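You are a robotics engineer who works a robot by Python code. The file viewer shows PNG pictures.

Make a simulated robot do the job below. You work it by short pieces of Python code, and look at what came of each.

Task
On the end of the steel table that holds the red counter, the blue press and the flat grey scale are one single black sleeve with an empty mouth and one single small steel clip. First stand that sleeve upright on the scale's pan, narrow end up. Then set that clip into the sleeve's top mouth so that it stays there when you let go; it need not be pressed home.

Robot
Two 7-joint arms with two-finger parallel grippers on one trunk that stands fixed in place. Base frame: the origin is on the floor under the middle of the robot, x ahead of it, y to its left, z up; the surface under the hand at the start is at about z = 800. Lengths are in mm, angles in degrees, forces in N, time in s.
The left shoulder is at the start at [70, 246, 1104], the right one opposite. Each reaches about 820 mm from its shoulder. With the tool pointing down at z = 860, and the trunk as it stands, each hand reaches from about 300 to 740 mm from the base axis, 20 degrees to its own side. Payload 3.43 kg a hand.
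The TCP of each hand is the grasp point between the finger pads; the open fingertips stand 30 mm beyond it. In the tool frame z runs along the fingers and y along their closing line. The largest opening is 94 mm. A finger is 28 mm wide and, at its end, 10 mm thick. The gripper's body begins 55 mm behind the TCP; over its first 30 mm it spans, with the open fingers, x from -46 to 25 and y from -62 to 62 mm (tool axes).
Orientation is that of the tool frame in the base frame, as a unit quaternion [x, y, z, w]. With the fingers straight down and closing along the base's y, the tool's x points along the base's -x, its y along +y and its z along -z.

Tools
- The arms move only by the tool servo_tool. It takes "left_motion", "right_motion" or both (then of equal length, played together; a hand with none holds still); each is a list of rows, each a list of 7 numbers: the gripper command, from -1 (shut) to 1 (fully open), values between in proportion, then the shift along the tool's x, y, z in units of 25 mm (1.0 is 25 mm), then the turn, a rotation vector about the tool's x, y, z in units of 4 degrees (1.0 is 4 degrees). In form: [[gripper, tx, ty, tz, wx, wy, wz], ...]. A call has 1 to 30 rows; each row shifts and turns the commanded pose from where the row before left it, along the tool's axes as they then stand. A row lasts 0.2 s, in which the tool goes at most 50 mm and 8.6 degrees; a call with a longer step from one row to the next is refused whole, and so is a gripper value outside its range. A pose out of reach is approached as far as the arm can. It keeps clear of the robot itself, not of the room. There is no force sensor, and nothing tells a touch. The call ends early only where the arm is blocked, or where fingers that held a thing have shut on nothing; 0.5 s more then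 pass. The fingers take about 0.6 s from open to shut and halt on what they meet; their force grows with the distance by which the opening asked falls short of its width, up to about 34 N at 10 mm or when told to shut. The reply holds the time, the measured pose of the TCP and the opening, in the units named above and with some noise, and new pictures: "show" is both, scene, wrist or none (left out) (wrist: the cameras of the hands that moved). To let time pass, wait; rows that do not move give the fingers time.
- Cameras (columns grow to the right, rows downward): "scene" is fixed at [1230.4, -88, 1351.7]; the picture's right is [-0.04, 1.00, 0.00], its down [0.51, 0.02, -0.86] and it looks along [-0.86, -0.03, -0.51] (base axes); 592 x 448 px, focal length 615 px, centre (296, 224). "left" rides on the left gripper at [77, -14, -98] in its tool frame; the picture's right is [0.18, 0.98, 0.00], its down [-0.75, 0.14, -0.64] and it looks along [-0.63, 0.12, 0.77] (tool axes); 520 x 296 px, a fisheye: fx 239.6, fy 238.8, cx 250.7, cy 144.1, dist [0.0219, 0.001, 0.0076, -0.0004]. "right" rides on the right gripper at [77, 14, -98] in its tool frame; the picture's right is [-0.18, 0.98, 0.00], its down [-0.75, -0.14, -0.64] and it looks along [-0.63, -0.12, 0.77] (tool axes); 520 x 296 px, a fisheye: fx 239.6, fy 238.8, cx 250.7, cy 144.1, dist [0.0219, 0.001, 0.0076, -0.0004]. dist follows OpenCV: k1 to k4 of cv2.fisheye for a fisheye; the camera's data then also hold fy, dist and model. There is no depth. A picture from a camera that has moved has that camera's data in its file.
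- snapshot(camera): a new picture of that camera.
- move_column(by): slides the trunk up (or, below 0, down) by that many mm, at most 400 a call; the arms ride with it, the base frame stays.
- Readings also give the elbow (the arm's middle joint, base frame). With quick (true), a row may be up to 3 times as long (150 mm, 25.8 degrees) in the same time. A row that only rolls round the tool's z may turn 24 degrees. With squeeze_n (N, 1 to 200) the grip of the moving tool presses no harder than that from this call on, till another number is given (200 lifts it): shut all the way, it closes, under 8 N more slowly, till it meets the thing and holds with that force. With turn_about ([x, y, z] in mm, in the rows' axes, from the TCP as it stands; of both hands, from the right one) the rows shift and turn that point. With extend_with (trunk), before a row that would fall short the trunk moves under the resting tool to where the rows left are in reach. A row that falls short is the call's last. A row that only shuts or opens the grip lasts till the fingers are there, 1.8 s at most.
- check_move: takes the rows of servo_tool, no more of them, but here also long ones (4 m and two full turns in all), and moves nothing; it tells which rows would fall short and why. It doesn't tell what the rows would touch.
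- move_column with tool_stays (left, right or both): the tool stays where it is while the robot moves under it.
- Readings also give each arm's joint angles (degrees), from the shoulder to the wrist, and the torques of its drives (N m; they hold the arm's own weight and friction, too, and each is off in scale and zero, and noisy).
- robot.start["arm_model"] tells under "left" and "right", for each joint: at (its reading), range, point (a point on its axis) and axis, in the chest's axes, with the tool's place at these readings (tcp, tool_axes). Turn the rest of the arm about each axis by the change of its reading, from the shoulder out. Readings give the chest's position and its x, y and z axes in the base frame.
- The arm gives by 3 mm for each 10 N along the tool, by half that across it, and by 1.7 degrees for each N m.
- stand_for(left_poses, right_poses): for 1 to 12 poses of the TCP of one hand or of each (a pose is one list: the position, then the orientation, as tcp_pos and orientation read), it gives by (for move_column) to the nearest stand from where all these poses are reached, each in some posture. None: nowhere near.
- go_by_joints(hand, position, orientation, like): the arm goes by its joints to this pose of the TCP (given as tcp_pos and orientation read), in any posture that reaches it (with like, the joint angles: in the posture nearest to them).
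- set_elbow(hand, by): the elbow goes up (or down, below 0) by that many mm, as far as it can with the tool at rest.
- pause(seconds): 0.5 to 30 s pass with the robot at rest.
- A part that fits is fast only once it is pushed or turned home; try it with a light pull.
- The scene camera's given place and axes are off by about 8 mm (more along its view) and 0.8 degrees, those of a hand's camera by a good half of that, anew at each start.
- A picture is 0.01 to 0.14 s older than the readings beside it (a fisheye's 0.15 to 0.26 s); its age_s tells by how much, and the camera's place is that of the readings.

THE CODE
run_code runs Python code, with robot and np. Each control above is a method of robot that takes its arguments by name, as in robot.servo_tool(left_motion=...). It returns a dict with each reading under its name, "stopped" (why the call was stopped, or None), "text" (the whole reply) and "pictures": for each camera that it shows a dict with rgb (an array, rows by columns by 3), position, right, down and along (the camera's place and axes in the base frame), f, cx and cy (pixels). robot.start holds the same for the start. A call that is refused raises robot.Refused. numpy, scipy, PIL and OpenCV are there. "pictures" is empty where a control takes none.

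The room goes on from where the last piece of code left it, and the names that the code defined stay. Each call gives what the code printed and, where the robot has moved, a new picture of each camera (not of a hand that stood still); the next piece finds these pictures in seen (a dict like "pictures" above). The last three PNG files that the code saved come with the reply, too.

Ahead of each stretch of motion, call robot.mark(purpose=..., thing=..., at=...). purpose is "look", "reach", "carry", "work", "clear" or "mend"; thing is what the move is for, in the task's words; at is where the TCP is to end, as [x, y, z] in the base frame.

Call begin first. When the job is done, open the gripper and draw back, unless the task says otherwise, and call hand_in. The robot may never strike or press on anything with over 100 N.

Request:
begin()

```text
The code runs in /workdir/runs/start0.
time_s: 0.0
left_tcp_pos: [555.7, 139.9, 1113.8]
left_orientation: [0.001, 1.0, 0.0, 0.0]
left_gripper_width: 93.9
left_joint angles: [148.8, 5.3, 24.9, 74.1, 11.4, -94.9, 51.1]
left_joint torques: [13.74, 1.08, 3.58, -6.91, -0.12, 0.1, 0.12]
left_elbow: [243.3, 259.7, 1340.7]
right_tcp_pos: [506.2, -338.2, 1026.7]
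right_orientation: [0.002, 1.0, 0.0, 0.0]
right_gripper_width: 93.9
right_joint angles: [118.5, 63.2, 72.6, 97.0, 63.0, 119.2, 172.3]
right_joint torques: [13.42, -3.13, 8.69, -1.75, 0.03, 0.11, 0.07]
right_elbow: [214.0, -490.7, 1169.5]
trunk travel left (down, up): [-684.0, 156.0]
chest position: [0.6, 0.4, 1103.5]
chest axes: [[1.0, -0.0004, -0.0002], [0.0004, 1.0, 0.0001], [0.0002, -0.0001, 1.0]]
at 0 s; pictures: scene, right, left
```

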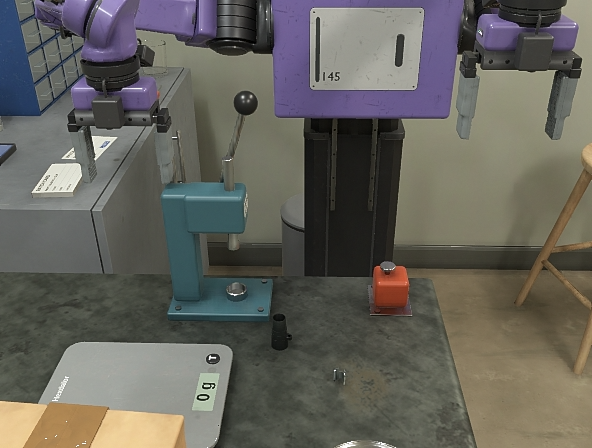

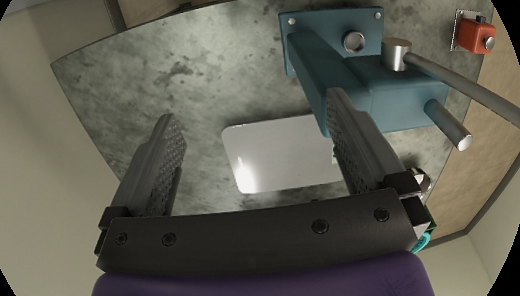

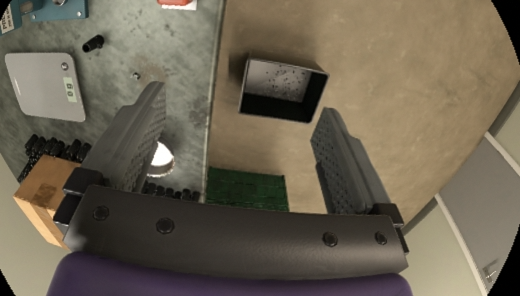

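```python
from PIL import Image
import cv2
S=robot.start
print(S.keys())
for k,p in S['pictures'].items():
    print(k,{a:(b if a!='rgb' else b.shape) for a,b in p.items()})
print(S['arm_model'])
def crop(p,box,sc,name):
    im=Image.fromarray(p['rgb'] if isinstance(p,dict) else p).crop(box)
    im=im.resize((im.width*sc,im.height*sc),Image.BICUBIC); im.save(name)
crop(S['pictures']['scene'],(250,295,380,400),8,'a.png')
crop(S['pictures']['left'],(60,15,180,105),8,'b.png')
crop(S['pictures']['scene'],(0,0,592,448),2,'c.png')
```

```text
dict_keys(['stopped', 'text', 'time_s', 'left_tcp_pos', 'left_orientation', 'left_gripper_width', 'left_joint angles', 'left_joint torques', 'left_elbow', 'right_tcp_pos', 'right_orientation', 'right_gripper_width', 'right_joint angles', 'right_joint torques', 'right_elbow', 'trunk travel left (down, up)', 'chest position', 'chest axes', 'pictures', 'arm_model'])
scene {'position': array([1230.4,  -88. , 1351.7]), 'right': array([-0.0387,  0.9993,  0.    ]), 'down': array([ 0.5139,  0.0199, -0.8576]), 'along': array([-0.857 , -0.0332, -0.5143]), 'f': 615.4, 'cx': 296.0, 'cy': 224.0, 'age_s': 0.045, 'rgb': (448, 592, 3)}
right {'position': array([ 428.4, -322.6, 1125. ]), 'right': array([1.847e-01, 9.828e-01, 4.000e-04]), 'down': array([ 0.7532, -0.1419,  0.6423]), 'along': array([ 0.6313, -0.1184, -0.7665]), 'f': 239.6, 'cx': 250.7, 'cy': 144.1, 'fy': 238.8, 'dist': array([ 0.0219,  0.001 ,  0.0076, -0.0004]), 'model': 'fisheye', 'age_s': 0.224, 'rgb': (296, 520, 3)}
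left {'position': array([ 477.1,  124.9, 1210.5]), 'right': array([-1.825e-01,  9.832e-01, -7.000e-04]), 'down': array([0.7535, 0.1403, 0.6422]), 'along': array([ 0.6316,  0.1167, -0.7665]), 'f': 239.6, 'cx': 250.7, 'cy': 144.1, 'fy': 238.8, 'dist': array([ 0.0219,  0.001 ,  0.0076, -0.0004]), 'model': 'fisheye', 'age_s': 0.231, 'rgb': (296, 520, 3)}
{'left': {'at': [148.79, 5.32, 24.92, 74.06, 11.38, -94.86, 51.15], 'range': [[-66.0, 170.0], [-23.0, 147.0], [-147.0, 147.0], [2.0, 144.0], [-164.0, 164.0], [-164.0, 164.0], [-172.0, 172.0]], 'point': [[69.8, 177.2, 0.1], [69.8, 246.4, 0.0], [114.6, 254.5, 74.0], [242.8, 260.8, 233.7], [348.1, 226.4, 241.7], [554.4, 140.5, 199.5], [554.4, 140.5, 144.5]], 'axis': [[0.0, -1.0, 0.0001], [-0.8554, 0.0001, 0.518], [-0.5158, -0.0928, -0.8517], [0.3168, 0.903, -0.2902], [-0.907, 0.3779, 0.1856], [-0.6752, -0.5426, 0.4997], [-0.0009, 0.0003, 1.0]], 'slides': [False, False, False, False, False, False, False], 'tcp': [554.6, 140.4, 9.5], 'tool_axes': [[-1.0, 0.0007, -0.0009], [0.0007, 1.0, -0.0003], [0.0009, -0.0003, -1.0]]}, 'right': {'at': [118.54, 63.19, 72.55, 96.98, 63.05, 119.2, 172.25], 'range': [[-66.0, 170.0], [-23.0, 147.0], [-147.0, 147.0], [2.0, 144.0], [-164.0, 164.0], [-164.0, 164.0], [-172.0, 172.0]], 'point': [[69.8, -176.9, 0.1], [69.8, -246.1, 0.1], [104.3, -323.7, 18.8], [211.0, -491.8, 66.8], [315.4, -459.2, 86.1], [505.6, -337.3, 112.5], [505.6, -337.3, 57.5]], 'axis': [[0.0, -1.0, 0.0001], [0.4778, -0.0001, -0.8784], [0.3963, -0.8924, 0.2157], [-0.2208, 0.1354, 0.9659], [0.8364, 0.5356, 0.1161], [0.1178, 0.8582, -0.4997], [0.0001, 0.0005, -1.0]], 'slides': [False, False, False, False, False, False, False], 'tcp': [505.7, -337.2, -77.5], 'tool_axes': [[-1.0, 0.0012, -0.0001], [0.0012, 1.0, 0.0005], [0.0001, 0.0005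, -1.0]]}}
at 0 s; pictures: a.png, b.png, c.png
```

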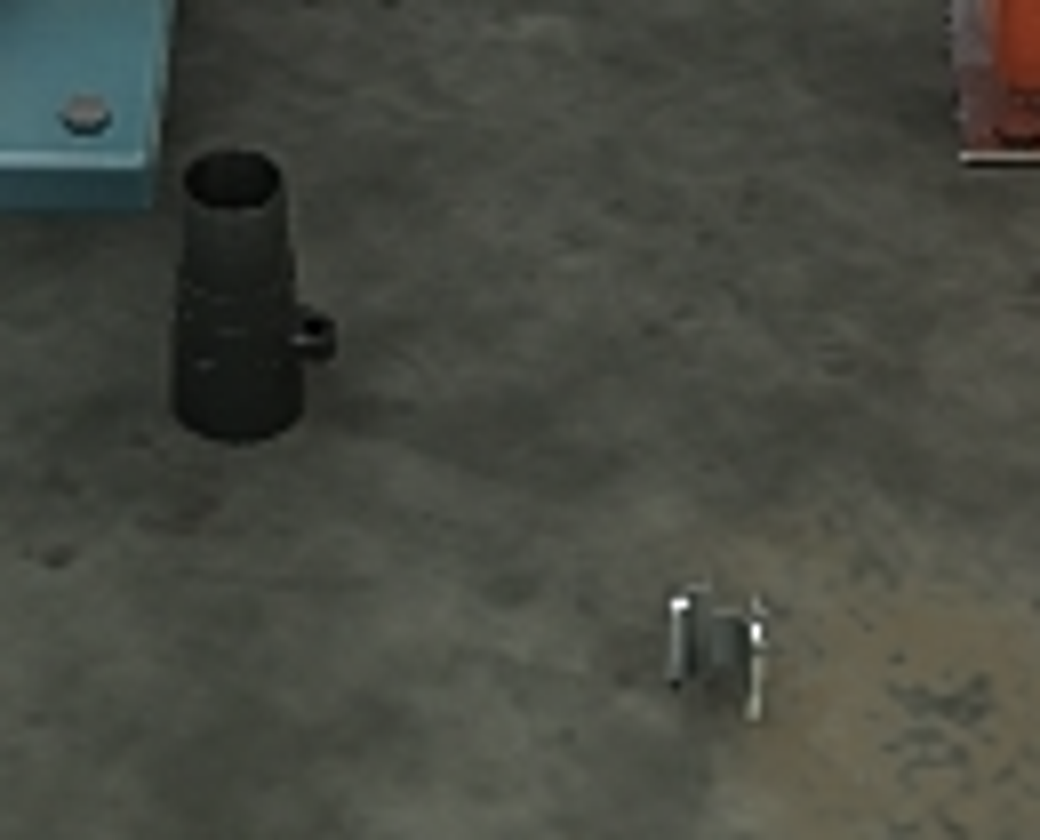

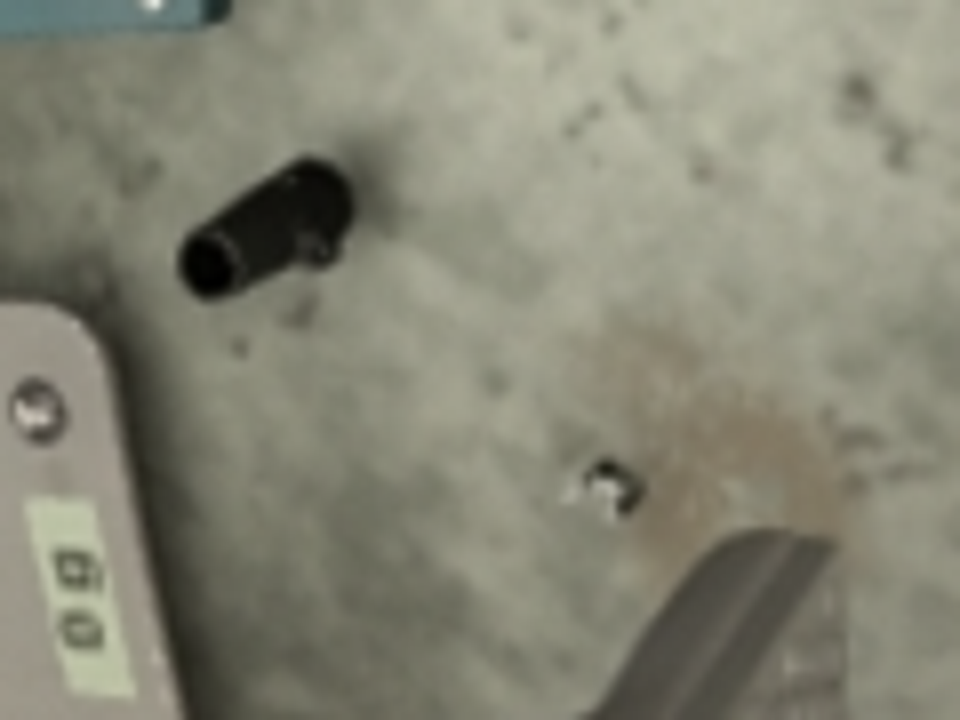

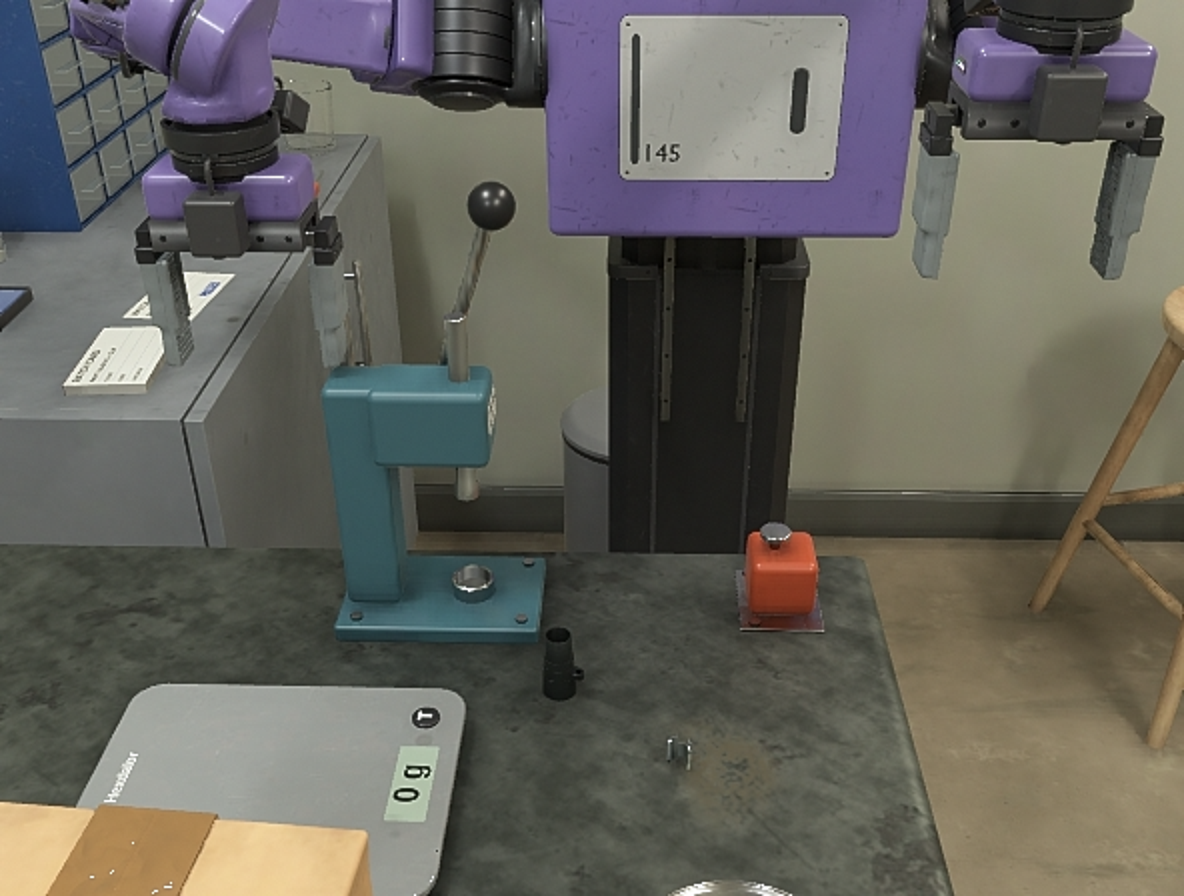

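```python
from scipy.spatial.transform import Rotation as Rot
np.set_printoptions(precision=2,suppress=True)
def ray(p,u,v):
    if p.get('model')=='fisheye':
        K=np.array([[p['f'],0,p['cx']],[0,p['fy'],p['cy']],[0,0,1.]])
        x,y=cv2.fisheye.undistortPoints(np.array([[[u,v]]],float),K,np.array(p['dist'],float))[0,0]
    else:
        x,y=(u-p['cx'])/p['f'],(v-p['cy'])/p['f']
    d=x*np.array(p['right'])+y*np.array(p['down'])+np.array(p['along'])
    return np.array(p['position'],float),d/np.linalg.norm(d)
def onz(p,u,v,z):
    o,d=ray(p,u,v); return o+d*(z-o[2])/d[2]
def proj(p,P):
    P=np.atleast_2d(np.array(P,float))-p['position']
    c=np.stack([P@p['right'],P@p['down'],P@p['along']],1)
    if p.get('model')=='fisheye':
        r=np.hypot(c[:,0],c[:,1]); th=np.arctan2(r,c[:,2]); k=p['dist']
        td=th*(1+k[0]*th**2+k[1]*th**4+k[2]*th**6+k[3]*th**8)
        return np.stack([p['cx']+p['f']*td*c[:,0]/r,p['cy']+p['fy']*td*c[:,1]/r],1)
    return np.stack([p['cx']+p['f']*c[:,0]/c[:,2],p['cy']+p['f']*c[:,1]/c[:,2]],1)
def tri(*obs):
    A=np.zeros((3,3));b=np.zeros(3);R=[]
    for p,u,v in obs:
        o,d=ray(p,u,v);M=np.eye(3)-np.outer(d,d);A+=M;b+=M@o;R.append((o,M))
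    X=np.linalg.solve(A,b)
    return X,[round(np.linalg.norm(M@(X-o)),2) for o,M in R]
sc,L0,R0=[S['pictures'][k] for k in('scene','left','right')]
print('sleeve top',tri((sc,250+232/8,295+179/8),(L0,60+208/8,15+265/8)))
print('sleeve base',tri((sc,250+238/8,295+405/8),(L0,60+315/8,15+198/8)))
print('clip',tri((sc,250+715/8,295+655/8),(L0,60+608/8,15+488/8)))
print('tare',tri((sc,213,358.5),(L0,60+38/8,15+410/8)))
for z in (790,800):
  print(z,onz(sc,250+238/8,295+405/8,z),onz(L0,60+315/8,15+198/8,z),onz(sc,250+715/8,295+685/8,z))
for uv in [(70,342),(235,345),(218,447),(40,400),(207,373),(192,410)]:
  print(uv,onz(sc,*uv,815))
for uv in [(222,127),(238,194),(340,185),(310,114)]:
  print(uv,onz(R0,*uv,815))
for uv in [(4,52),(73,52),(88,121),(22,117)]:
  print(uv,onz(L0,*uv,815))
print('press ring',tri((sc,236.5,289),(R0,354,42)))
print('counter knob',tri((sc,388,266),(R0,491,43)))
print('ram top',tri((sc,228,158),(R0,396,43)))
print('post top',tri((sc,177,131),(R0,466,143)))
crop(R0,(0,0,520,296),3,'a.png');crop(L0,(0,0,520,296),3,'b.png')
```

```text
sleeve top (array([ 615.01, -137.58,  845.61]), [np.float64(4.89), np.float64(4.89)])
sleeve base (array([ 614.88, -137.71,  797.7 ]), [np.float64(5.29), np.float64(5.29)])
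clip (array([681.32, -58.96, 807.78]), [np.float64(2.79), np.float64(2.79)])
tare (array([ 664.93, -217.26,  820.1 ]), [np.float64(5.88), np.float64(5.88)])
790 [ 610.69 -133.72  790.  ] [ 616.44 -148.64  790.  ] [671.48 -55.57 790.  ]
800 [ 621.72 -132.9   800.  ] [ 613.12 -142.14  800.  ] [681.44 -56.15 800.  ]
(70, 342) [ 641.9  -401.42  815.  ]
(235, 345) [ 639.32 -188.86  815.  ]
(218, 447) [ 797.25 -187.3   815.  ]
(40, 400) [ 740.08 -401.16  815.  ]
(207, 373) [ 689.96 -216.54  815.  ]
(192, 410) [ 748.07 -224.04  815.  ]
(222, 127) [ 639.98 -409.03  815.  ]
(238, 194) [ 812.54 -421.62  815.  ]
(340, 185) [ 828.97 -206.91  815.  ]
(310, 114) [ 640.4  -268.15  815.  ]
(4, 52) [ 634.32 -423.05  815.  ]
(73, 52) [ 634.63 -199.96  815.  ]
(88, 121) [ 803.13 -197.49  815.  ]
(22, 117) [ 821.83 -437.96  815.  ]
press ring (array([ 529.16, -200.59,  820.55]), [np.float64(0.51), np.float64(0.51)])
counter knob (array([519.7 ,  14.47, 862.4 ]), [np.float64(2.69), np.float64(2.69)])
ram top (array([ 472.37, -223.22,  990.64]), [np.float64(14.96), np.float64(14.96)])
post top (array([ 497.43, -255.87, 1059.45]), [np.float64(16.37), np.float64(16.37)])
at 0 s; pictures: a.png, b.png
```

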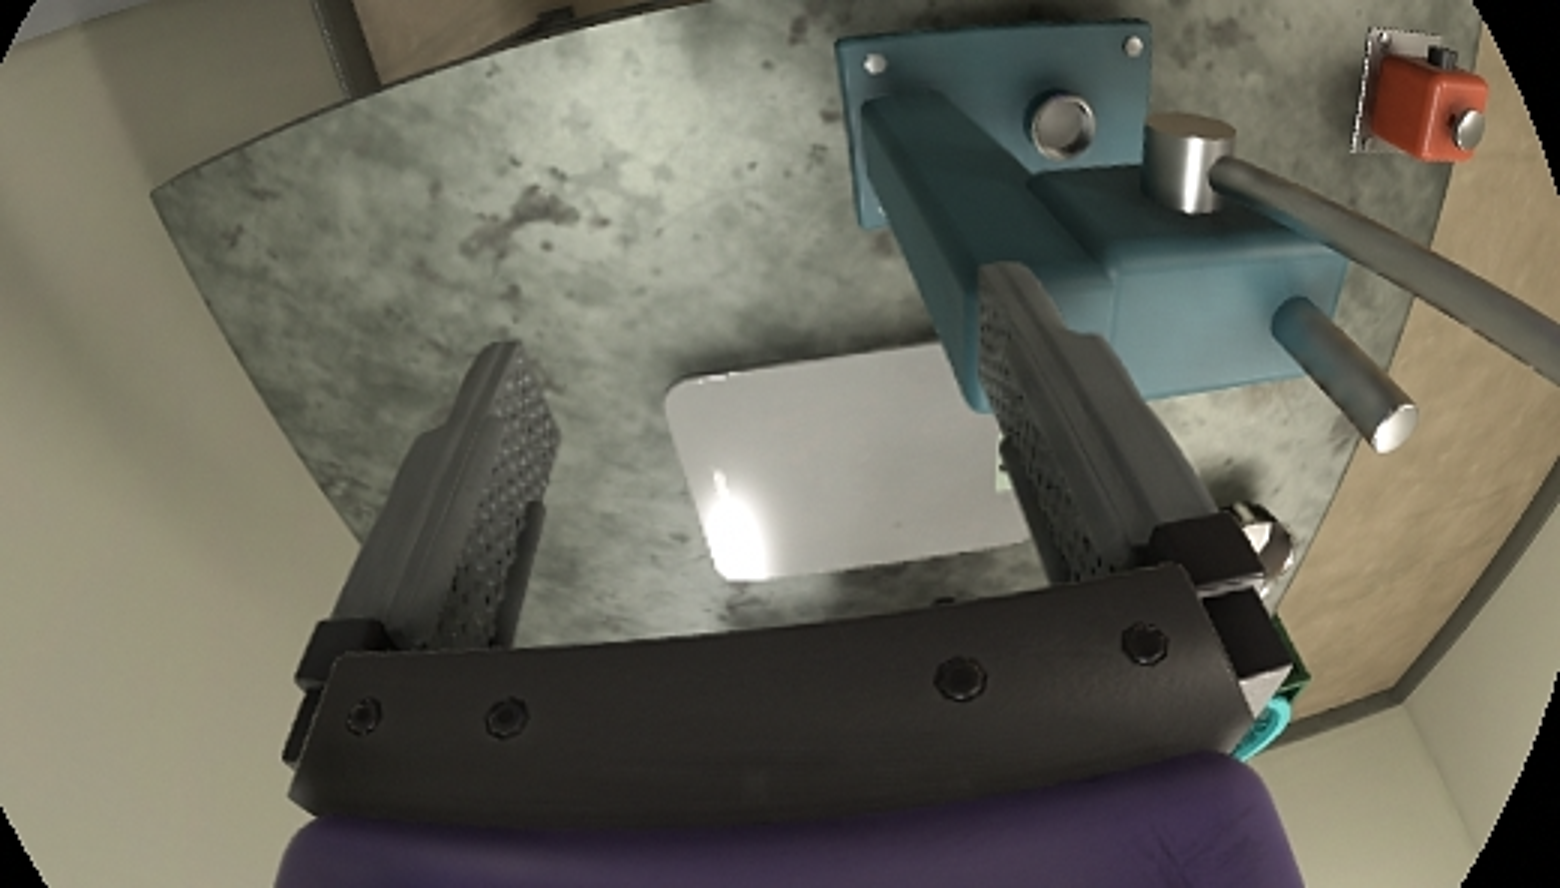

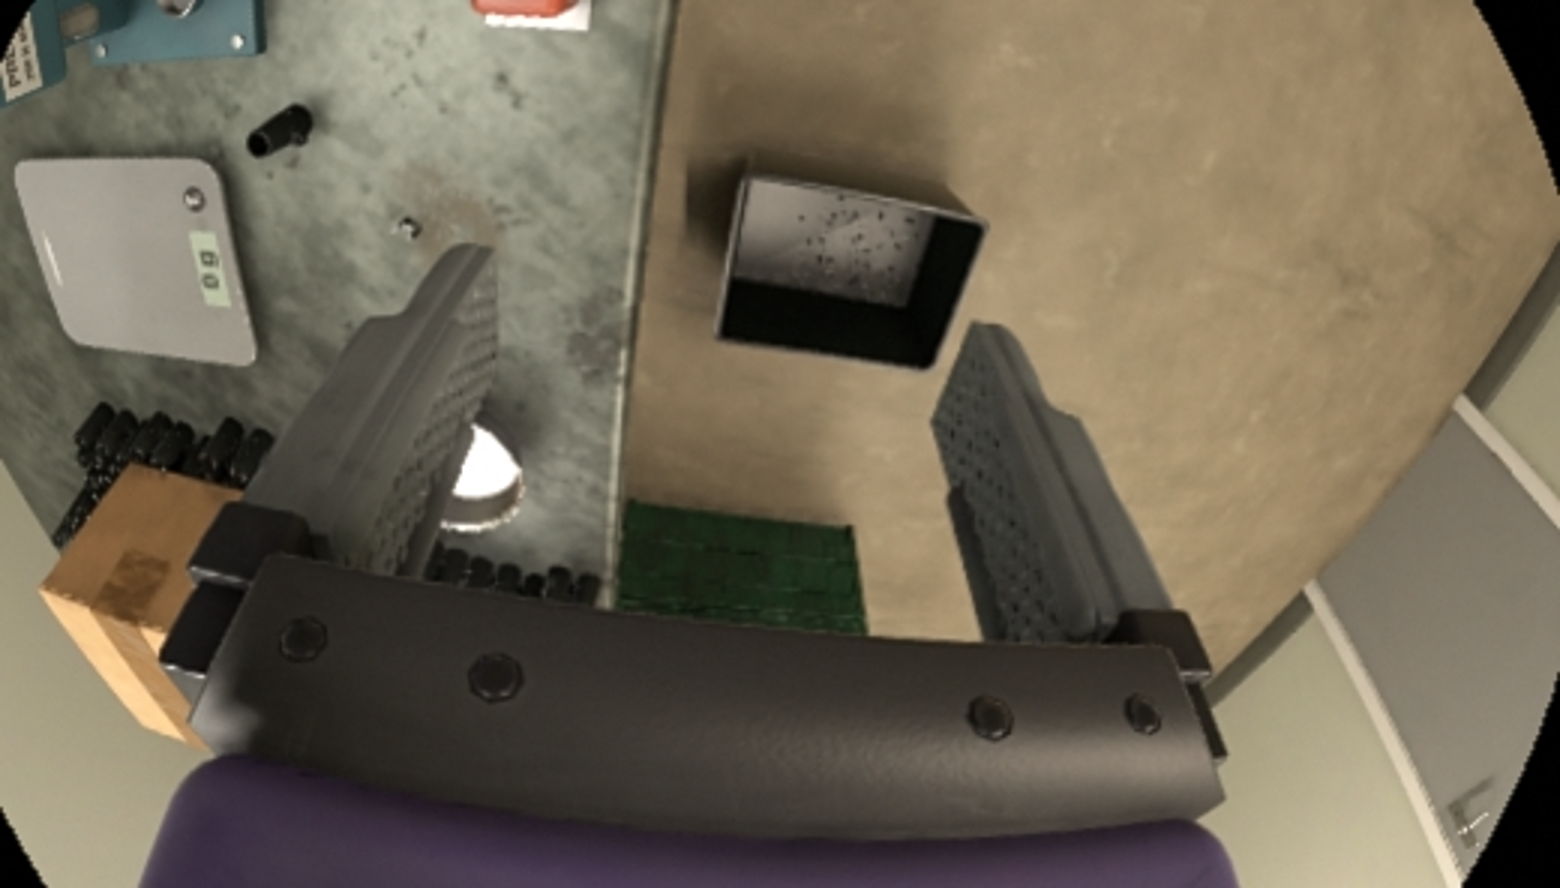

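```python
def avg(cam,n=8):
    ps=[robot.snapshot(camera=cam) for i in range(n)]
    qs=[r['pictures'][cam] for r in ps]
    p=dict(qs[-1]); p['f32']=np.mean([q['rgb'].astype(float) for q in qs],0); p['rgb']=p['f32'].round().astype(np.uint8)
    for k in('position','right','down','along'): p[k]=np.mean([q[k] for q in qs],0)
    p['last']=ps[-1]; p['all']=ps
    return p
sc1=avg('scene',10); L1=avg('left',6); R1=avg('right',6)
print(sc1['last']['text'])
print([r['pictures']['right']['position'] for r in R1['all']])
def crop(p,box,sc,name,gam=1.0):
    a=p['rgb'] if isinstance(p,dict) else p
    if isinstance(p,dict) and 'f32' in p: a=p['f32']
    a=(255*(a/255.)**gam).clip(0,255).astype(np.uint8)
    im=Image.fromarray(a).crop(box)
    im=im.resize((im.width*sc,im.height*sc),Image.LANCZOS); im.save(name); return im
crop(sc1,(322,358,358,394),24,'a.png')
crop(L1,(122,62,150,90),24,'b.png')
crop(sc1,(258,306,304,356),18,'c.png',0.55)
```

```text
taken
[array([ 428.4, -322.6, 1125. ]), array([ 428.4, -322.6, 1125. ]), array([ 428.4, -322.6, 1125. ]), array([ 428.4, -322.6, 1125. ]), array([ 428.4, -322.6, 1125. ]), array([ 428.4, -322.6, 1125. ])]
at 0 s; pictures: a.png, b.png, c.png
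```

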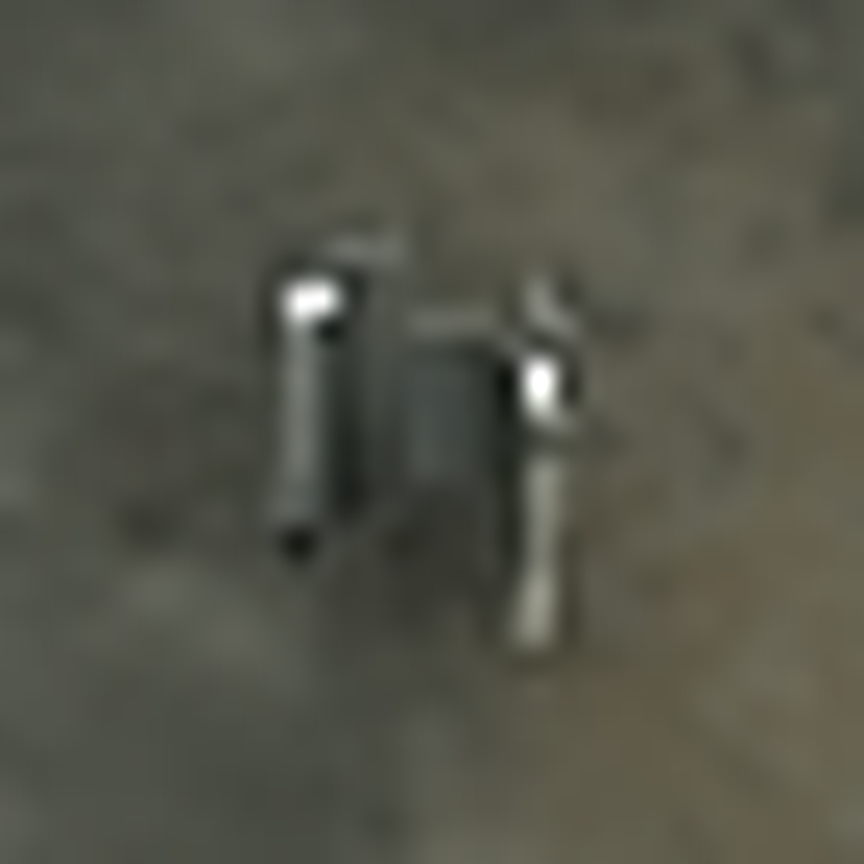

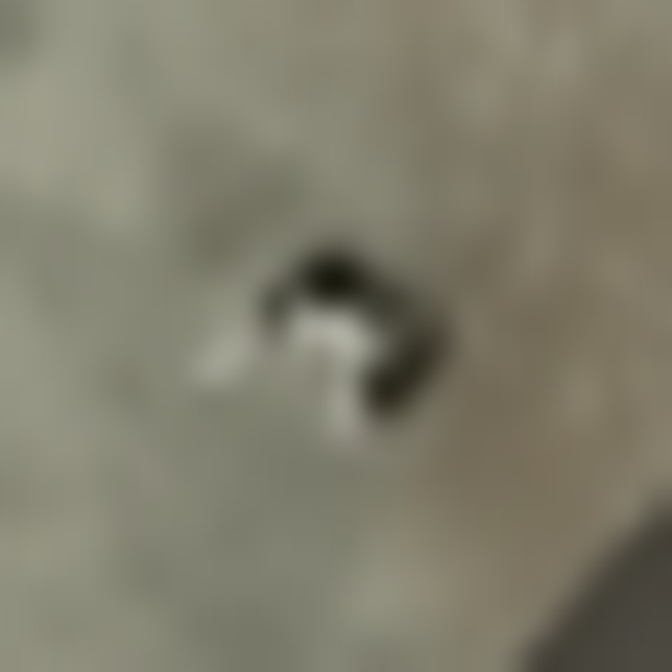

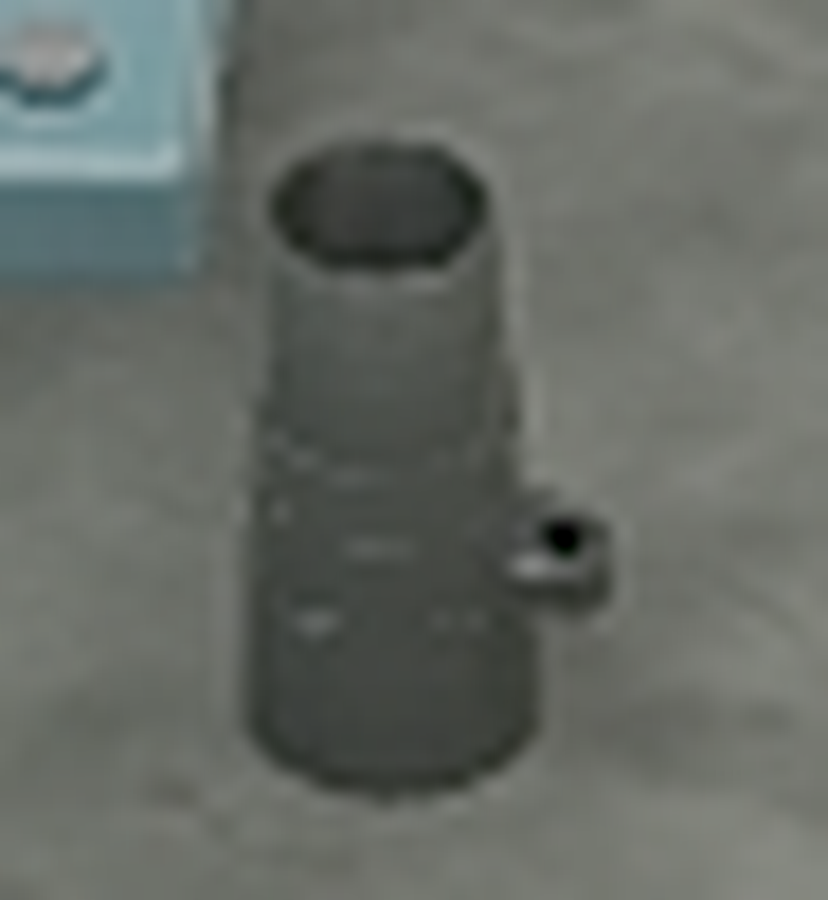

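```python
print('ram top',tri((sc,228,158),(R0,464.5,143)))
print('head corner far-left(+x,+y)',tri((sc,243,197),(R0,440,126)))
print('head corner near(-x,+y)',tri((sc,245,184),(R0,447,86)))
print('col corner (+x,-y)',tri((sc,163,195),(R0,326,136)))
def onx(p,u,v,x):
    o,d=ray(p,u,v); return o+d*(x-o[0])/d[0]
for x in (485,495,505): print(x,'ball',onx(sc,245.5,103,x),'hub',onx(R0,396,43,x),'lever',onx(R0,408,58,x),onx(R0,519,119,x))
AM=S['arm_model']
def fk(hand,q,chest=np.array([0.6,0.4,1103.5])):
    m=AM[hand]; R=np.eye(3); t=np.zeros(3); pts=[]
    for i in range(7):
        p=np.array(m['point'][i]); a=np.array(m['axis'][i]); a=a/np.linalg.norm(a)
        pts.append(R@p+t+chest)
        Ri=Rot.from_rotvec(a*np.radians(q[i]-m['at'][i])).as_matrix()
        t=t+R@(p-Ri@p); R=R@Ri
    return R@np.array(m['tcp'])+t+chest, R@np.array(m['tool_axes']).T, np.array(pts)
def ori(yaw,tilt):
    # yaw about base z from the start pose; tilt>0: fingers lean toward the hand's front (away from camera)
    R0_=np.diag([-1.,1,-1])
    return Rot.from_euler('z',yaw,degrees=True).as_matrix()@Rot.from_euler('y',-tilt,degrees=True).as_matrix()@R0_
from scipy.optimize import least_squares
def ik(hand,P,R,q0,chest=np.array([0.6,0.4,1103.5]),w=0.02):
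    rg=np.array(AM[hand]['range']); q0=np.clip(np.array(q0,float),rg[:,0]+.01,rg[:,1]-.01)
    def f(q):
        p,r,_=fk(hand,q,chest)
        return np.r_[p-P,np.degrees(Rot.from_matrix(r@R.T).as_rotvec())*3,w*(q-q0)]
    s=least_squares(f,q0,bounds=(rg[:,0],rg[:,1])); return s.x,np.linalg.norm(s.fun[:6])
qR=S['right_joint angles']; qL=S['left_joint angles']
for name,tip in [('sleeve',[615,-137,825]),('scale',[705,-300,845]),('clip',[681,-58,808]),('ins',[705,-300,868])]:
  for yaw,tilt in [(0,0),(0,15),(0,25),(-20,15),(20,15),(-20,25)]:
    R=ori(yaw,tilt); P=np.array(tip)-25*R[:,2]
    q,e=ik('right',P,R,qR); print(name,yaw,tilt,q.round(0),round(e,1),fk('right',q)[2][3].round(0),fk('right',q)[2][5].round(0))
```

```text
ram top (array([ 532.38, -197.21, 1029.71]), [np.float64(3.64), np.float64(3.64)])
head corner far-left(+x,+y) (array([ 553.82, -178.95,  985.13]), [np.float64(2.17), np.float64(2.17)])
head corner near(-x,+y) (array([ 514.88, -181.46,  982.91]), [np.float64(1.43), np.float64(1.43)])
col corner (+x,-y) (array([ 548.99, -284.29,  981.59]), [np.float64(1.0), np.float64(1.0)])
485 ball [ 485.   -180.99 1081.85] hub [ 485.   -222.23  962.27] lever [ 485.   -230.59  992.72] [ 485.   -205.37 1066.15]
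495 ball [ 495.   -179.74 1085.47] hub [ 495.   -204.5   933.52] lever [ 495.   -214.34  969.35] [ 495.   -184.65 1055.75]
505 ball [ 505.   -178.49 1089.09] hub [ 505.   -186.77  904.77] lever [ 505.   -198.08  945.98] [ 505.   -163.94 1045.35]
sleeve 0 0 [ 64.  18. 124.  65.  12. 125. 172.] 0.0 [ 332. -312.  995.] [ 615. -137. 1040.]
sleeve 0 15 [ 48.  18. 141.  84. -10. 123. 172.] 0.0 [ 294. -315.  930.] [ 559. -137. 1033.]
sleeve 0 25 [ 38.  15. 147.  92. -20. 118. 172.] 3.0 [ 266. -308.  897.] [ 526. -135. 1021.]
sleeve -20 15 [ 47.   8. 147.  79. -36. 140. 172.] 16.0 [ 297. -270.  923.] [ 568. -109. 1038.]
sleeve 20 15 [ 62.  31. 119.  84.  25. 104. 172.] 0.0 [ 308. -371.  991.] [ 563. -156. 1033.]
sleeve -20 25 [ 41.   7. 147.  86. -45. 137. 172.] 25.7 [ 280. -265.  902.] [ 538.  -92. 1031.]
scale 0 0 [ 87.  11.  78.  11.  71. 100. 149.] 7.7 [ 360. -271. 1084.] [ 694. -299. 1060.]
scale 0 15 [ 77.  33. 107.  54.  43.  92. 172.] 0.0 [ 323. -381. 1054.] [ 649. -300. 1053.]
scale 0 25 [ 58.  34. 135.  68.  19.  94. 172.] 0.1 [ 295. -391.  988.] [ 614. -300. 1040.]
scale -20 15 [ 63.  20. 147.  51.  -5. 112. 172.] 5.6 [ 329. -327.  997.] [ 657. -282. 1055.]
scale 20 15 [ 88.  34.  83.  51.  72.  80. 153.] 0.0 [ 326. -385. 1093.] [ 653. -319. 1053.]
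scale -20 25 [ 58.  22. 147.  60.  -7. 110. 172.] 24.7 [ 316. -340.  979.] [ 637. -272. 1051.]
clip 0 0 [ 81. -11. 105.  11.  42.  98. 172.] 11.4 [ 346. -160. 1067.] [ 665.  -63. 1024.]
clip 0 15 [ 58.  -5. 147.  49. -16. 108. 172.] 3.3 [ 327. -205.  973.] [ 626.  -59. 1017.]
clip 0 25 [ 50.  -2. 147.  63. -21. 106. 172.] 15.8 [ 309. -220.  938.] [ 595.  -60. 1009.]
clip -20 15 [ 82. -16. 147.   2.   2.  96. 172.] 60.5 [ 346. -152. 1090.] [ 666.  -71. 1029.]
clip 20 15 [ 72.   9. 109.  51.  35.  91. 172.] 0.0 [ 350. -264. 1024.] [ 629.  -77. 1016.]
clip -20 25 [ 82. -16. 147.   2.   0.  92. 172.] 79.7 [ 344. -148. 1088.] [ 663.  -62. 1026.]
ins 0 0 [ 89.  11.  77.  11.  70. 103. 148.] 6.9 [ 360. -271. 1094.] [ 695. -299. 1083.]
ins 0 15 [ 81.  34. 103.  55.  46.  93. 172.] 0.0 [ 324. -384. 1069.] [ 649. -300. 1076.]
ins 0 25 [ 61.  35. 133.  69.  21.  96. 172.] 0.1 [ 298. -395. 1001.] [ 614. -300. 1063.]
ins -20 15 [ 64.  20. 147.  53.  -6. 115. 172.] 1.6 [ 330. -331. 1003.] [ 654. -281. 1076.]
ins 20 15 [ 91.  35.  82.  52.  72.  83. 153.] 0.0 [ 325. -387. 1103.] [ 653. -319. 1076.]
ins -20 25 [ 59.  23. 147.  62.  -9. 113. 172.] 20.4 [ 318. -343.  985.] [ 634. -270. 1072.]
at 0 s; pictures: none, as the robot has not moved
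```

```python
from scipy.spatial.transform import Slerp
from scipy.interpolate import PchipInterpolator
def H(az,tilt):
    # fingers lean by tilt toward azimuth az; camera on the far/upper side
    return ori(az+180,-tilt)
def rows_from(poses,grips):
    rows=[]
    for (P0,Ra),(P1,Rb),g in zip(poses[:-1],poses[1:],grips):
        rows.append([float(g),*(Ra.T@(P1-P0)/25),*(np.degrees(Rot.from_matrix(Ra.T@Rb).as_rotvec())/4)])
    return [[float(x) for x in r] for r in rows]
def spline(W,step=35,ang=7.5,ease=True):
    # W rows: x,y,z,az,tilt
    W=np.array(W,float)
    d=[max(np.linalg.norm(b[:3]-a[:3])/step,np.hypot(b[3]-a[3],b[4]-a[4])/ang,1e-3) for a,b in zip(W[:-1],W[1:])]
    s=np.r_[0,np.cumsum(d)]; f=PchipInterpolator(s,W); X=f(np.linspace(0,s[-1],400))
    dd=np.maximum(np.linalg.norm(np.diff(X[:,:3],axis=0),axis=1)/step,np.hypot(np.diff(X[:,3]),np.diff(X[:,4]))/ang)
    u=np.r_[0,np.cumsum(dd)]; n=max(1,int(np.ceil(u[-1]+(1 if ease else 0))))
    w=np.ones(n)
    if ease and n>2: w[0]=w[-1]=0.5
    t=np.r_[0,np.cumsum(w)]/w.sum()*u[-1]
    Y=np.stack([np.interp(t,u,X[:,i]) for i in range(5)],1)
    return [(y[:3],H(y[3],y[4])) for y in Y],Y
W=[[506.2,-338.2,1026.7,-180,0],[600,-338,1080,-150,8],[690,-230,1090,-110,22],[670,-110,1060,-75,33],[625,-110,960,-65,35]]
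poses,Y=spline(W)
r=robot.check_move(right_motion=rows_from(poses,[1]*len(poses))); print(len(poses),r)
im=crop(sc1,(0,0,300,200),5,'a.png')
from PIL import ImageDraw
d=ImageDraw.Draw(im); pts=fk('right',qR)[2]
for u,v in proj(sc1,np.r_[pts,[S['right_tcp_pos']]]): d.ellipse([u*5-5,v*5-5,u*5+5,v*5+5],outline='red',width=2)
im.save('a.png')
```

```text
20 {'stopped': None, 'text': 'right hand would fall short: row 7, 8, 9, 10, 11, 12, 13, 14 (row 7: the arm is stretched; short by 5.0 mm and 2.0 degrees; another posture of the arm reaches the last pose; with extend_with the robot looks for a place from which the rows are in reach)', 'right hand would fall short': 'row 7, 8, 9, 10, 11, 12, 13, 14 (row 7: the arm is stretched; short by 5.0 mm and 2.0 degrees; another posture of the arm reaches the last pose; with extend_with the robot looks for a place from which the rows are in reach)', 'pictures': {}}
at 0 s; pictures: scene, a.png
```

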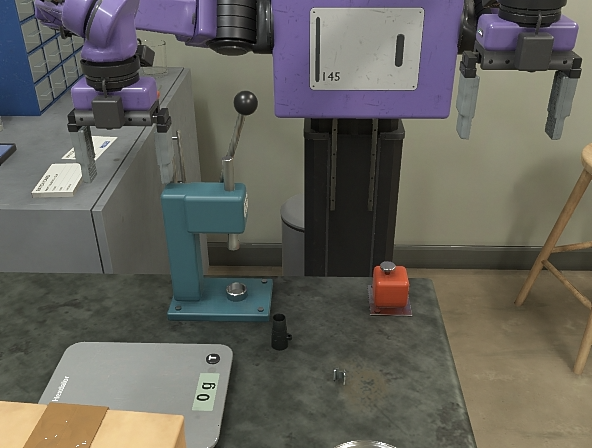

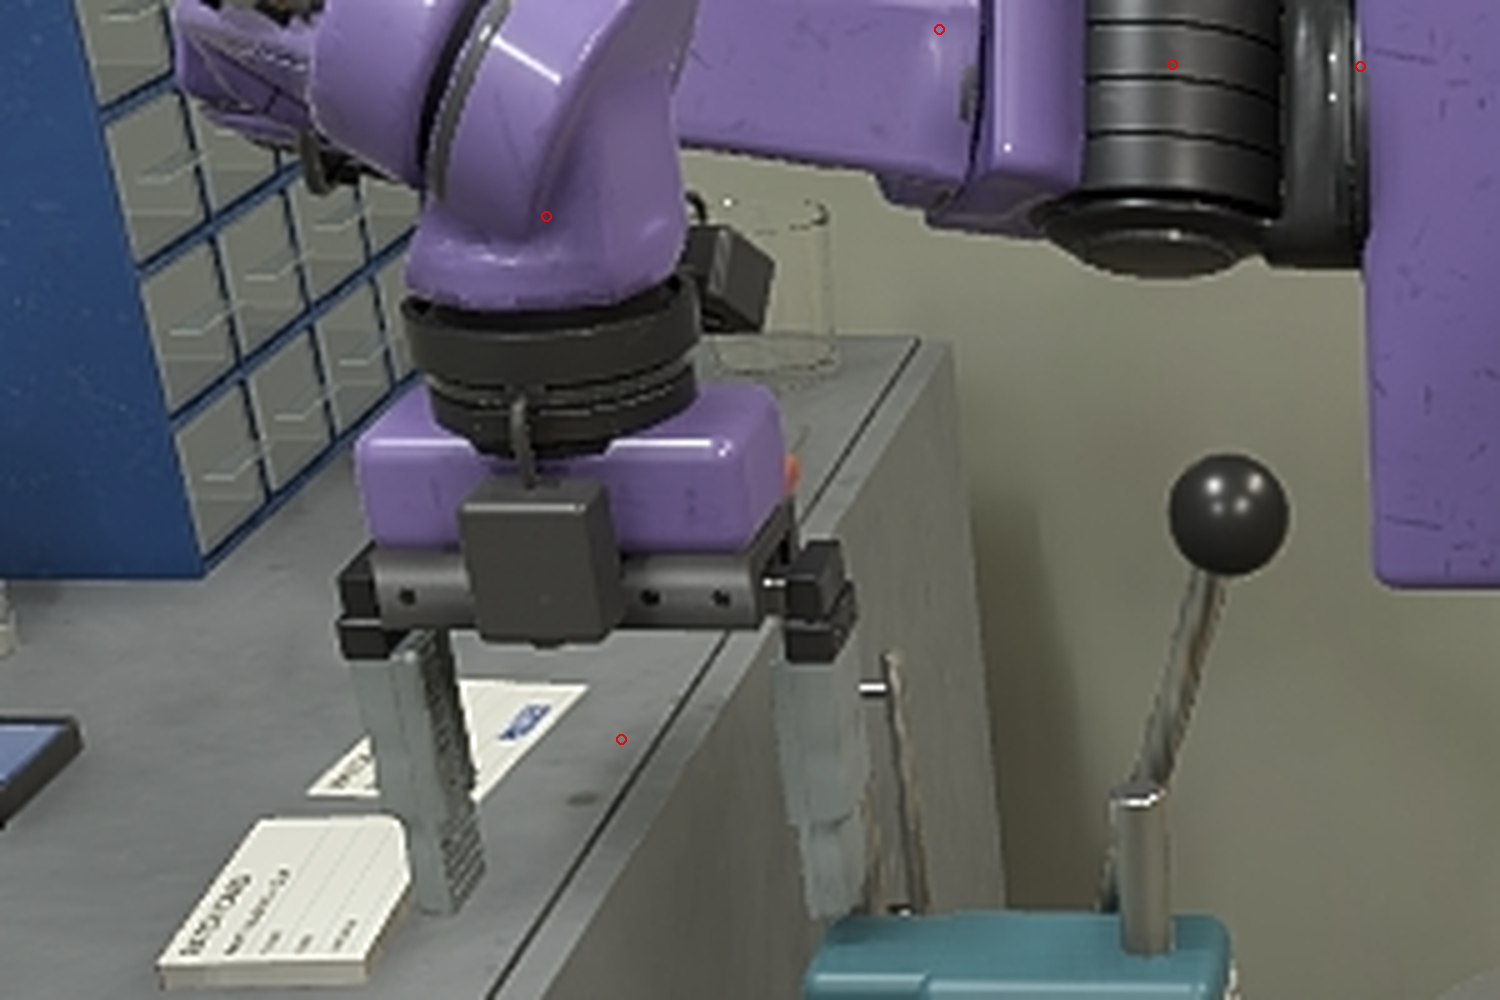

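```python
OB=[]  # points with radius
OB.append([500,-180,1087,16])
for t in np.linspace(0,1,8): OB.append([500,-205+25*t,955+132*t,6])
for z in (990,1010,1025): OB.append([532,-197,z,8])
for x in (513,534,555):
    for y in np.linspace(-285,-179,6):
        for z in (925,955,985): OB.append([x,y,z,0])
OB=np.array(OB,float)
def segd(a,b):
    d=b-a; t=np.clip((OB[:,:3]-a)@d/(d@d),0,1); return (np.linalg.norm(a+t[:,None]*d-OB[:,:3],axis=1)-OB[:,3]).min()
def elbow(Wp,phi,sz=1104):
    Sh=np.array([70,-246,sz]); v=Wp-Sh; D=np.linalg.norm(v); v=v/D
    x=(D*D+291**2-336**2)/(2*D); r=np.sqrt(max(291**2-x*x,0))
    up=np.array([0,0,1.])-v*v[2]; up/=np.linalg.norm(up); out=np.cross(v,up)
    return Sh+x*v+r*(np.cos(np.radians(phi))*up+np.sin(np.radians(phi))*out),D
for sz in (1104,1200):
  for name,tip,azs in [('sleeve',[615,-137,833],(-60,-75,-90)),('clip',[681,-58,808],(-30,-45,-60)),('scale',[710,-305,850],(0,20,40))]:
    for az in azs:
      for tilt in (25,35,42):
        R=H(az,tilt); Wp=np.array(tip)-218*R[:,2]
        print(sz,name,az,tilt,Wp.round(0),round(elbow(Wp,0,sz)[1]),[round(segd(elbow(Wp,ph,sz)[0],Wp)) for ph in (0,30,60,90)])
```

```text
1104 sleeve -60 25 [ 569.  -57. 1031.] 538 [76, 44, 18, 26]
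1104 sleeve -60 35 [ 552.  -29. 1012.] 537 [101, 65, 40, 48]
1104 sleeve -60 42 [542. -11. 995.] 539 [117, 78, 54, 62]
1104 sleeve -75 25 [ 591.  -48. 1031.] 562 [78, 45, 19, 27]
1104 sleeve -75 35 [ 583.  -16. 1012.] 569 [100, 66, 42, 50]
1104 sleeve -75 42 [577.   4. 995.] 576 [115, 80, 58, 66]
1104 sleeve -90 25 [ 615.  -45. 1031.] 586 [73, 44, 21, 30]
1104 sleeve -90 35 [ 615.  -12. 1012.] 600 [93, 67, 51, 58]
1104 sleeve -90 42 [615.   9. 995.] 611 [107, 87, 76, 82]
1104 clip -30 25 [ 601.  -12. 1006.] 589 [97, 67, 48, 55]
1104 clip -30 35 [573.   5. 987.] 574 [117, 81, 61, 68]
1104 clip -30 42 [555.  15. 970.] 567 [130, 92, 71, 78]
1104 clip -45 25 [ 616.    7. 1006.] 610 [105, 83, 70, 75]
1104 clip -45 35 [593.  30. 987.] 603 [127, 101, 85, 92]
1104 clip -45 42 [578.  45. 970.] 601 [142, 113, 97, 103]
1104 clip -60 25 [ 635.   22. 1006.] 633 [117, 117, 117, 117]
1104 clip -60 35 [618.  50. 987.] 634 [142, 142, 142, 142]
1104 clip -60 42 [608.  68. 970.] 637 [158, 158, 158, 158]
1104 scale 0 25 [ 618. -305. 1048.] 554 [88, 88, 85, 78]
1104 scale 0 35 [ 585. -305. 1029.] 524 [57, 57, 56, 55]
1104 scale 0 42 [ 564. -305. 1012.] 506 [35, 35, 35, 35]
1104 scale 20 25 [ 623. -337. 1048.] 564 [100, 102, 100, 95]
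1104 scale 20 35 [ 593. -348. 1029.] 538 [84, 85, 85, 84]
1104 scale 20 42 [ 573. -355. 1012.] 523 [77, 77, 77, 77]
1104 scale 40 25 [ 639. -364. 1048.] 584 [116, 119, 119, 114]
1104 scale 40 35 [ 614. -385. 1029.] 567 [115, 120, 121, 119]
1104 scale 40 42 [ 598. -399. 1012.] 558 [116, 122, 123, 123]
1200 sleeve -60 25 [ 569.  -57. 1031.] 560 [80, 52, 25, 22]
1200 sleeve -60 35 [ 552.  -29. 1012.] 562 [102, 72, 45, 47]
1200 sleeve -60 42 [542. -11. 995.] 566 [118, 85, 60, 64]
1200 sleeve -75 25 [ 591.  -48. 1031.] 583 [81, 55, 29, 24]
1200 sleeve -75 35 [ 583.  -16. 1012.] 593 [102, 76, 53, 51]
1200 sleeve -75 42 [577.   4. 995.] 601 [115, 91, 72, 72]
1200 sleeve -90 25 [ 615.  -45. 1031.] 605 [76, 55, 35, 30]
1200 sleeve -90 35 [ 615.  -12. 1012.] 622 [93, 82, 75, 73]
1200 sleeve -90 42 [615.   9. 995.] 636 [109, 109, 109, 109]
1200 clip -30 25 [ 601.  -12. 1006.] 612 [97, 78, 64, 63]
1200 clip -30 35 [573.   5. 987.] 601 [117, 92, 74, 76]
1200 clip -30 42 [555.  15. 970.] 597 [130, 102, 84, 88]
1200 clip -45 25 [ 616.    7. 1006.] 632 [107, 107, 107, 107]
1200 clip -45 35 [593.  30. 987.] 629 [131, 131, 131, 131]
1200 clip -45 42 [578.  45. 970.] 629 [146, 146, 146, 146]
1200 clip -60 25 [ 635.   22. 1006.] 655 [110, 110, 110, 110]
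1200 clip -60 35 [618.  50. 987.] 659 [133, 133, 133, 133]
1200 clip -60 42 [608.  68. 970.] 664 [148, 148, 148, 148]
1200 scale 0 25 [ 618. -305. 1048.] 572 [90, 90, 88, 83]
1200 scale 0 35 [ 585. -305. 1029.] 546 [57, 57, 57, 56]
1200 scale 0 42 [ 564. -305. 1012.] 532 [35, 35, 35, 35]
1200 scale 20 25 [ 623. -337. 1048.] 581 [103, 104, 103, 99]
1200 scale 20 35 [ 593. -348. 1029.] 559 [85, 85, 85, 85]
1200 scale 20 42 [ 573. -355. 1012.] 548 [77, 77, 77, 77]
1200 scale 40 25 [ 639. -364. 1048.] 601 [120, 122, 121, 117]
1200 scale 40 35 [ 614. -385. 1029.] 587 [117, 121, 121, 119]
1200 scale 40 42 [ 598. -399. 1012.] 581 [118, 122, 123, 123]
at 0 s; pictures: none, as the robot has not moved
```

```python
def wr(x,y,z,az,t): return [*(np.array([x,y,z])+190*H(az,t)[:,2]),az,t]
HP=np.array([[x,y,z] for x in(-14,14) for y in(-45,45) for z in(30,0,-30)]+[[x,y,z] for x in(-46,25) for y in(-62,0,62) for z in(-55,-85,-110)]+[[x,y,z] for x in(70,105) for y in(-10,38) for z in(-85,-125)],float)
LF=np.array([[x,y,z] for x in(542,570) for y in(78,) for z in(1084,1120,1160)]+[[602,120,1170],[580,78,1200],[580,85,1230]],float)
def report(poses,phis=(0,30,60,90,110)):
    for i,(P,R) in enumerate(poses):
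        Wp=P-190*R[:,2]; hp=P+HP@R.T
        dh=(np.linalg.norm(hp[:,None]-OB[None,:,:3],axis=2)-OB[:,3]).min()
        print(i,P.round(0),'wrist',Wp.round(0),'D',round(elbow(Wp,0)[1]),'fore',[round(segd(elbow(Wp,ph)[0],Wp)) for ph in phis],'hand',round(dh),'left',round(np.linalg.norm(LF-Wp,axis=1).min()))
W=[[506.2,-338.2,1026.7,-180,0],wr(530,-342,1250,-170,1),wr(610,-290,1258,-145,6),wr(640,-180,1250,-115,14),wr(628,-45,1205,-92,28),wr(615,-8,1140,-86,37)]
poses,Y=spline(W); report(poses)
print(robot.check_move(right_motion=rows_from(poses,[0]*len(poses)))['text'])
```

```text
0 [ 506. -338. 1027.] wrist [ 506. -338. 1217.] D 460 fore [189, 189, 189, 189, 189] hand 16 left 422
1 [ 513. -341. 1041.] wrist [ 514. -341. 1231.] D 471 fore [201, 201, 201, 201, 201] hand 30 left 425
2 [ 528. -343. 1060.] wrist [ 531. -342. 1250.] D 493 fore [216, 216, 216, 216, 214] hand 46 left 426
3 [ 547. -337. 1065.] wrist [ 554. -335. 1254.] D 515 fore [216, 218, 218, 216, 210] hand 50 left 417
4 [ 569. -325. 1067.] wrist [ 579. -320. 1257.] D 537 fore [210, 215, 215, 209, 200] hand 52 left 402
5 [ 587. -310. 1069.] wrist [ 601. -301. 1258.] D 556 fore [201, 207, 205, 197, 186] hand 56 left 384
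6 [ 598. -295. 1069.] wrist [ 615. -281. 1258.] D 567 fore [192, 197, 194, 184, 171] hand 56 left 366
7 [ 606. -279. 1069.] wrist [ 625. -260. 1257.] D 576 fore [182, 186, 182, 170, 156] hand 56 left 346
8 [ 613. -261. 1068.] wrist [ 633. -236. 1255.] D 583 fore [172, 175, 169, 155, 140] hand 52 left 323
9 [ 618. -242. 1067.] wrist [ 638. -209. 1253.] D 588 fore [163, 164, 156, 140, 124] hand 46 left 297
10 [ 621. -221. 1066.] wrist [ 640. -179. 1250.] D 592 fore [156, 154, 144, 125, 109] hand 40 left 269
11 [ 622. -198. 1063.] wrist [ 640. -145. 1244.] D 595 fore [150, 145, 131, 110, 93] hand 35 left 235
12 [ 624. -172. 1057.] wrist [ 638. -108. 1235.] D 599 fore [145, 136, 120, 96, 78] hand 37 left 197
13 [ 625. -148. 1048.] wrist [ 633.  -71. 1221.] D 601 fore [143, 130, 111, 85, 68] hand 46 left 160
14 [ 625. -132. 1034.] wrist [ 627.  -41. 1201.] D 601 fore [141, 125, 103, 76, 61] hand 44 left 127
15 [ 624. -124. 1005.] wrist [ 619.  -17. 1161.] D 598 fore [133, 113, 86, 60, 49] hand 35 left 107
16 [ 623. -122.  988.] wrist [ 615.   -8. 1140.] D 596 fore [129, 106, 79, 54, 47] hand 37 left 99
every row is in reach
at 0 s; pictures: scene
```

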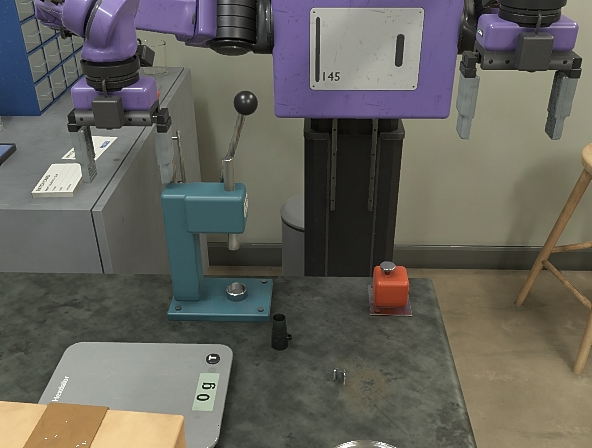

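```python
LOG=[]
def pose_of(r,h='right'): return np.array(r[h+'_tcp_pos'],float),Rot.from_quat(r[h+'_orientation']).as_matrix()
def say(r):
    for k in('stopped','time_s','right_tcp_pos','right_orientation','right_gripper_width','right_joint angles','right_joint torques','right_elbow','chest position'): print(k,r.get(k))
def go(poses,grips,**kw):
    if np.isscalar(grips): grips=[grips]*(len(poses)-1)
    r=robot.servo_tool(right_motion=rows_from(poses,grips),**kw); LOG.append(r); say(r)
    P,R=pose_of(r); print('err',P-poses[-1][0],np.degrees(Rot.from_matrix(R@poses[-1][1].T).as_rotvec()))
    return r
W=[[506.2,-338.2,1026.7,-180,0],wr(522,-344,1252,-172,0.5),wr(610,-290,1262,-145,6),wr(640,-180,1255,-115,14),wr(630,-42,1208,-92,28)]
poses,Y=spline(W)
print(robot.check_move(right_motion=rows_from(poses,[0]*len(poses)))['text'])
robot.mark(purpose='reach',thing='black sleeve',at=[float(x) for x in poses[-1][0]])
r=go(poses,0.0); CUR=Y[-1]
R2=avg('right',4); sc2=avg('scene',4)
crop(R2,(0,0,520,296),3,'a.png')
```

```text
every row is in reach
stopped None
time_s 3.5
right_tcp_pos [630.4, -130.3, 1039.6]
right_orientation [-0.674, 0.698, -0.168, -0.176]
right_gripper_width 46.4
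right_joint angles [113.4, -2.9, 53.9, 39.6, 63.0, 129.9, 76.5]
right_joint torques [19.31, 3.37, 3.55, -5.32, -0.38, -0.15, 0.03]
right_elbow [340.9, -208.5, 1204.9]
chest position [0.6, 0.4, 1103.5]
err [ 3.51  0.85 -0.64] [-0.15  0.16 -0.04]
at 3 s; pictures: scene, right, a.png
```

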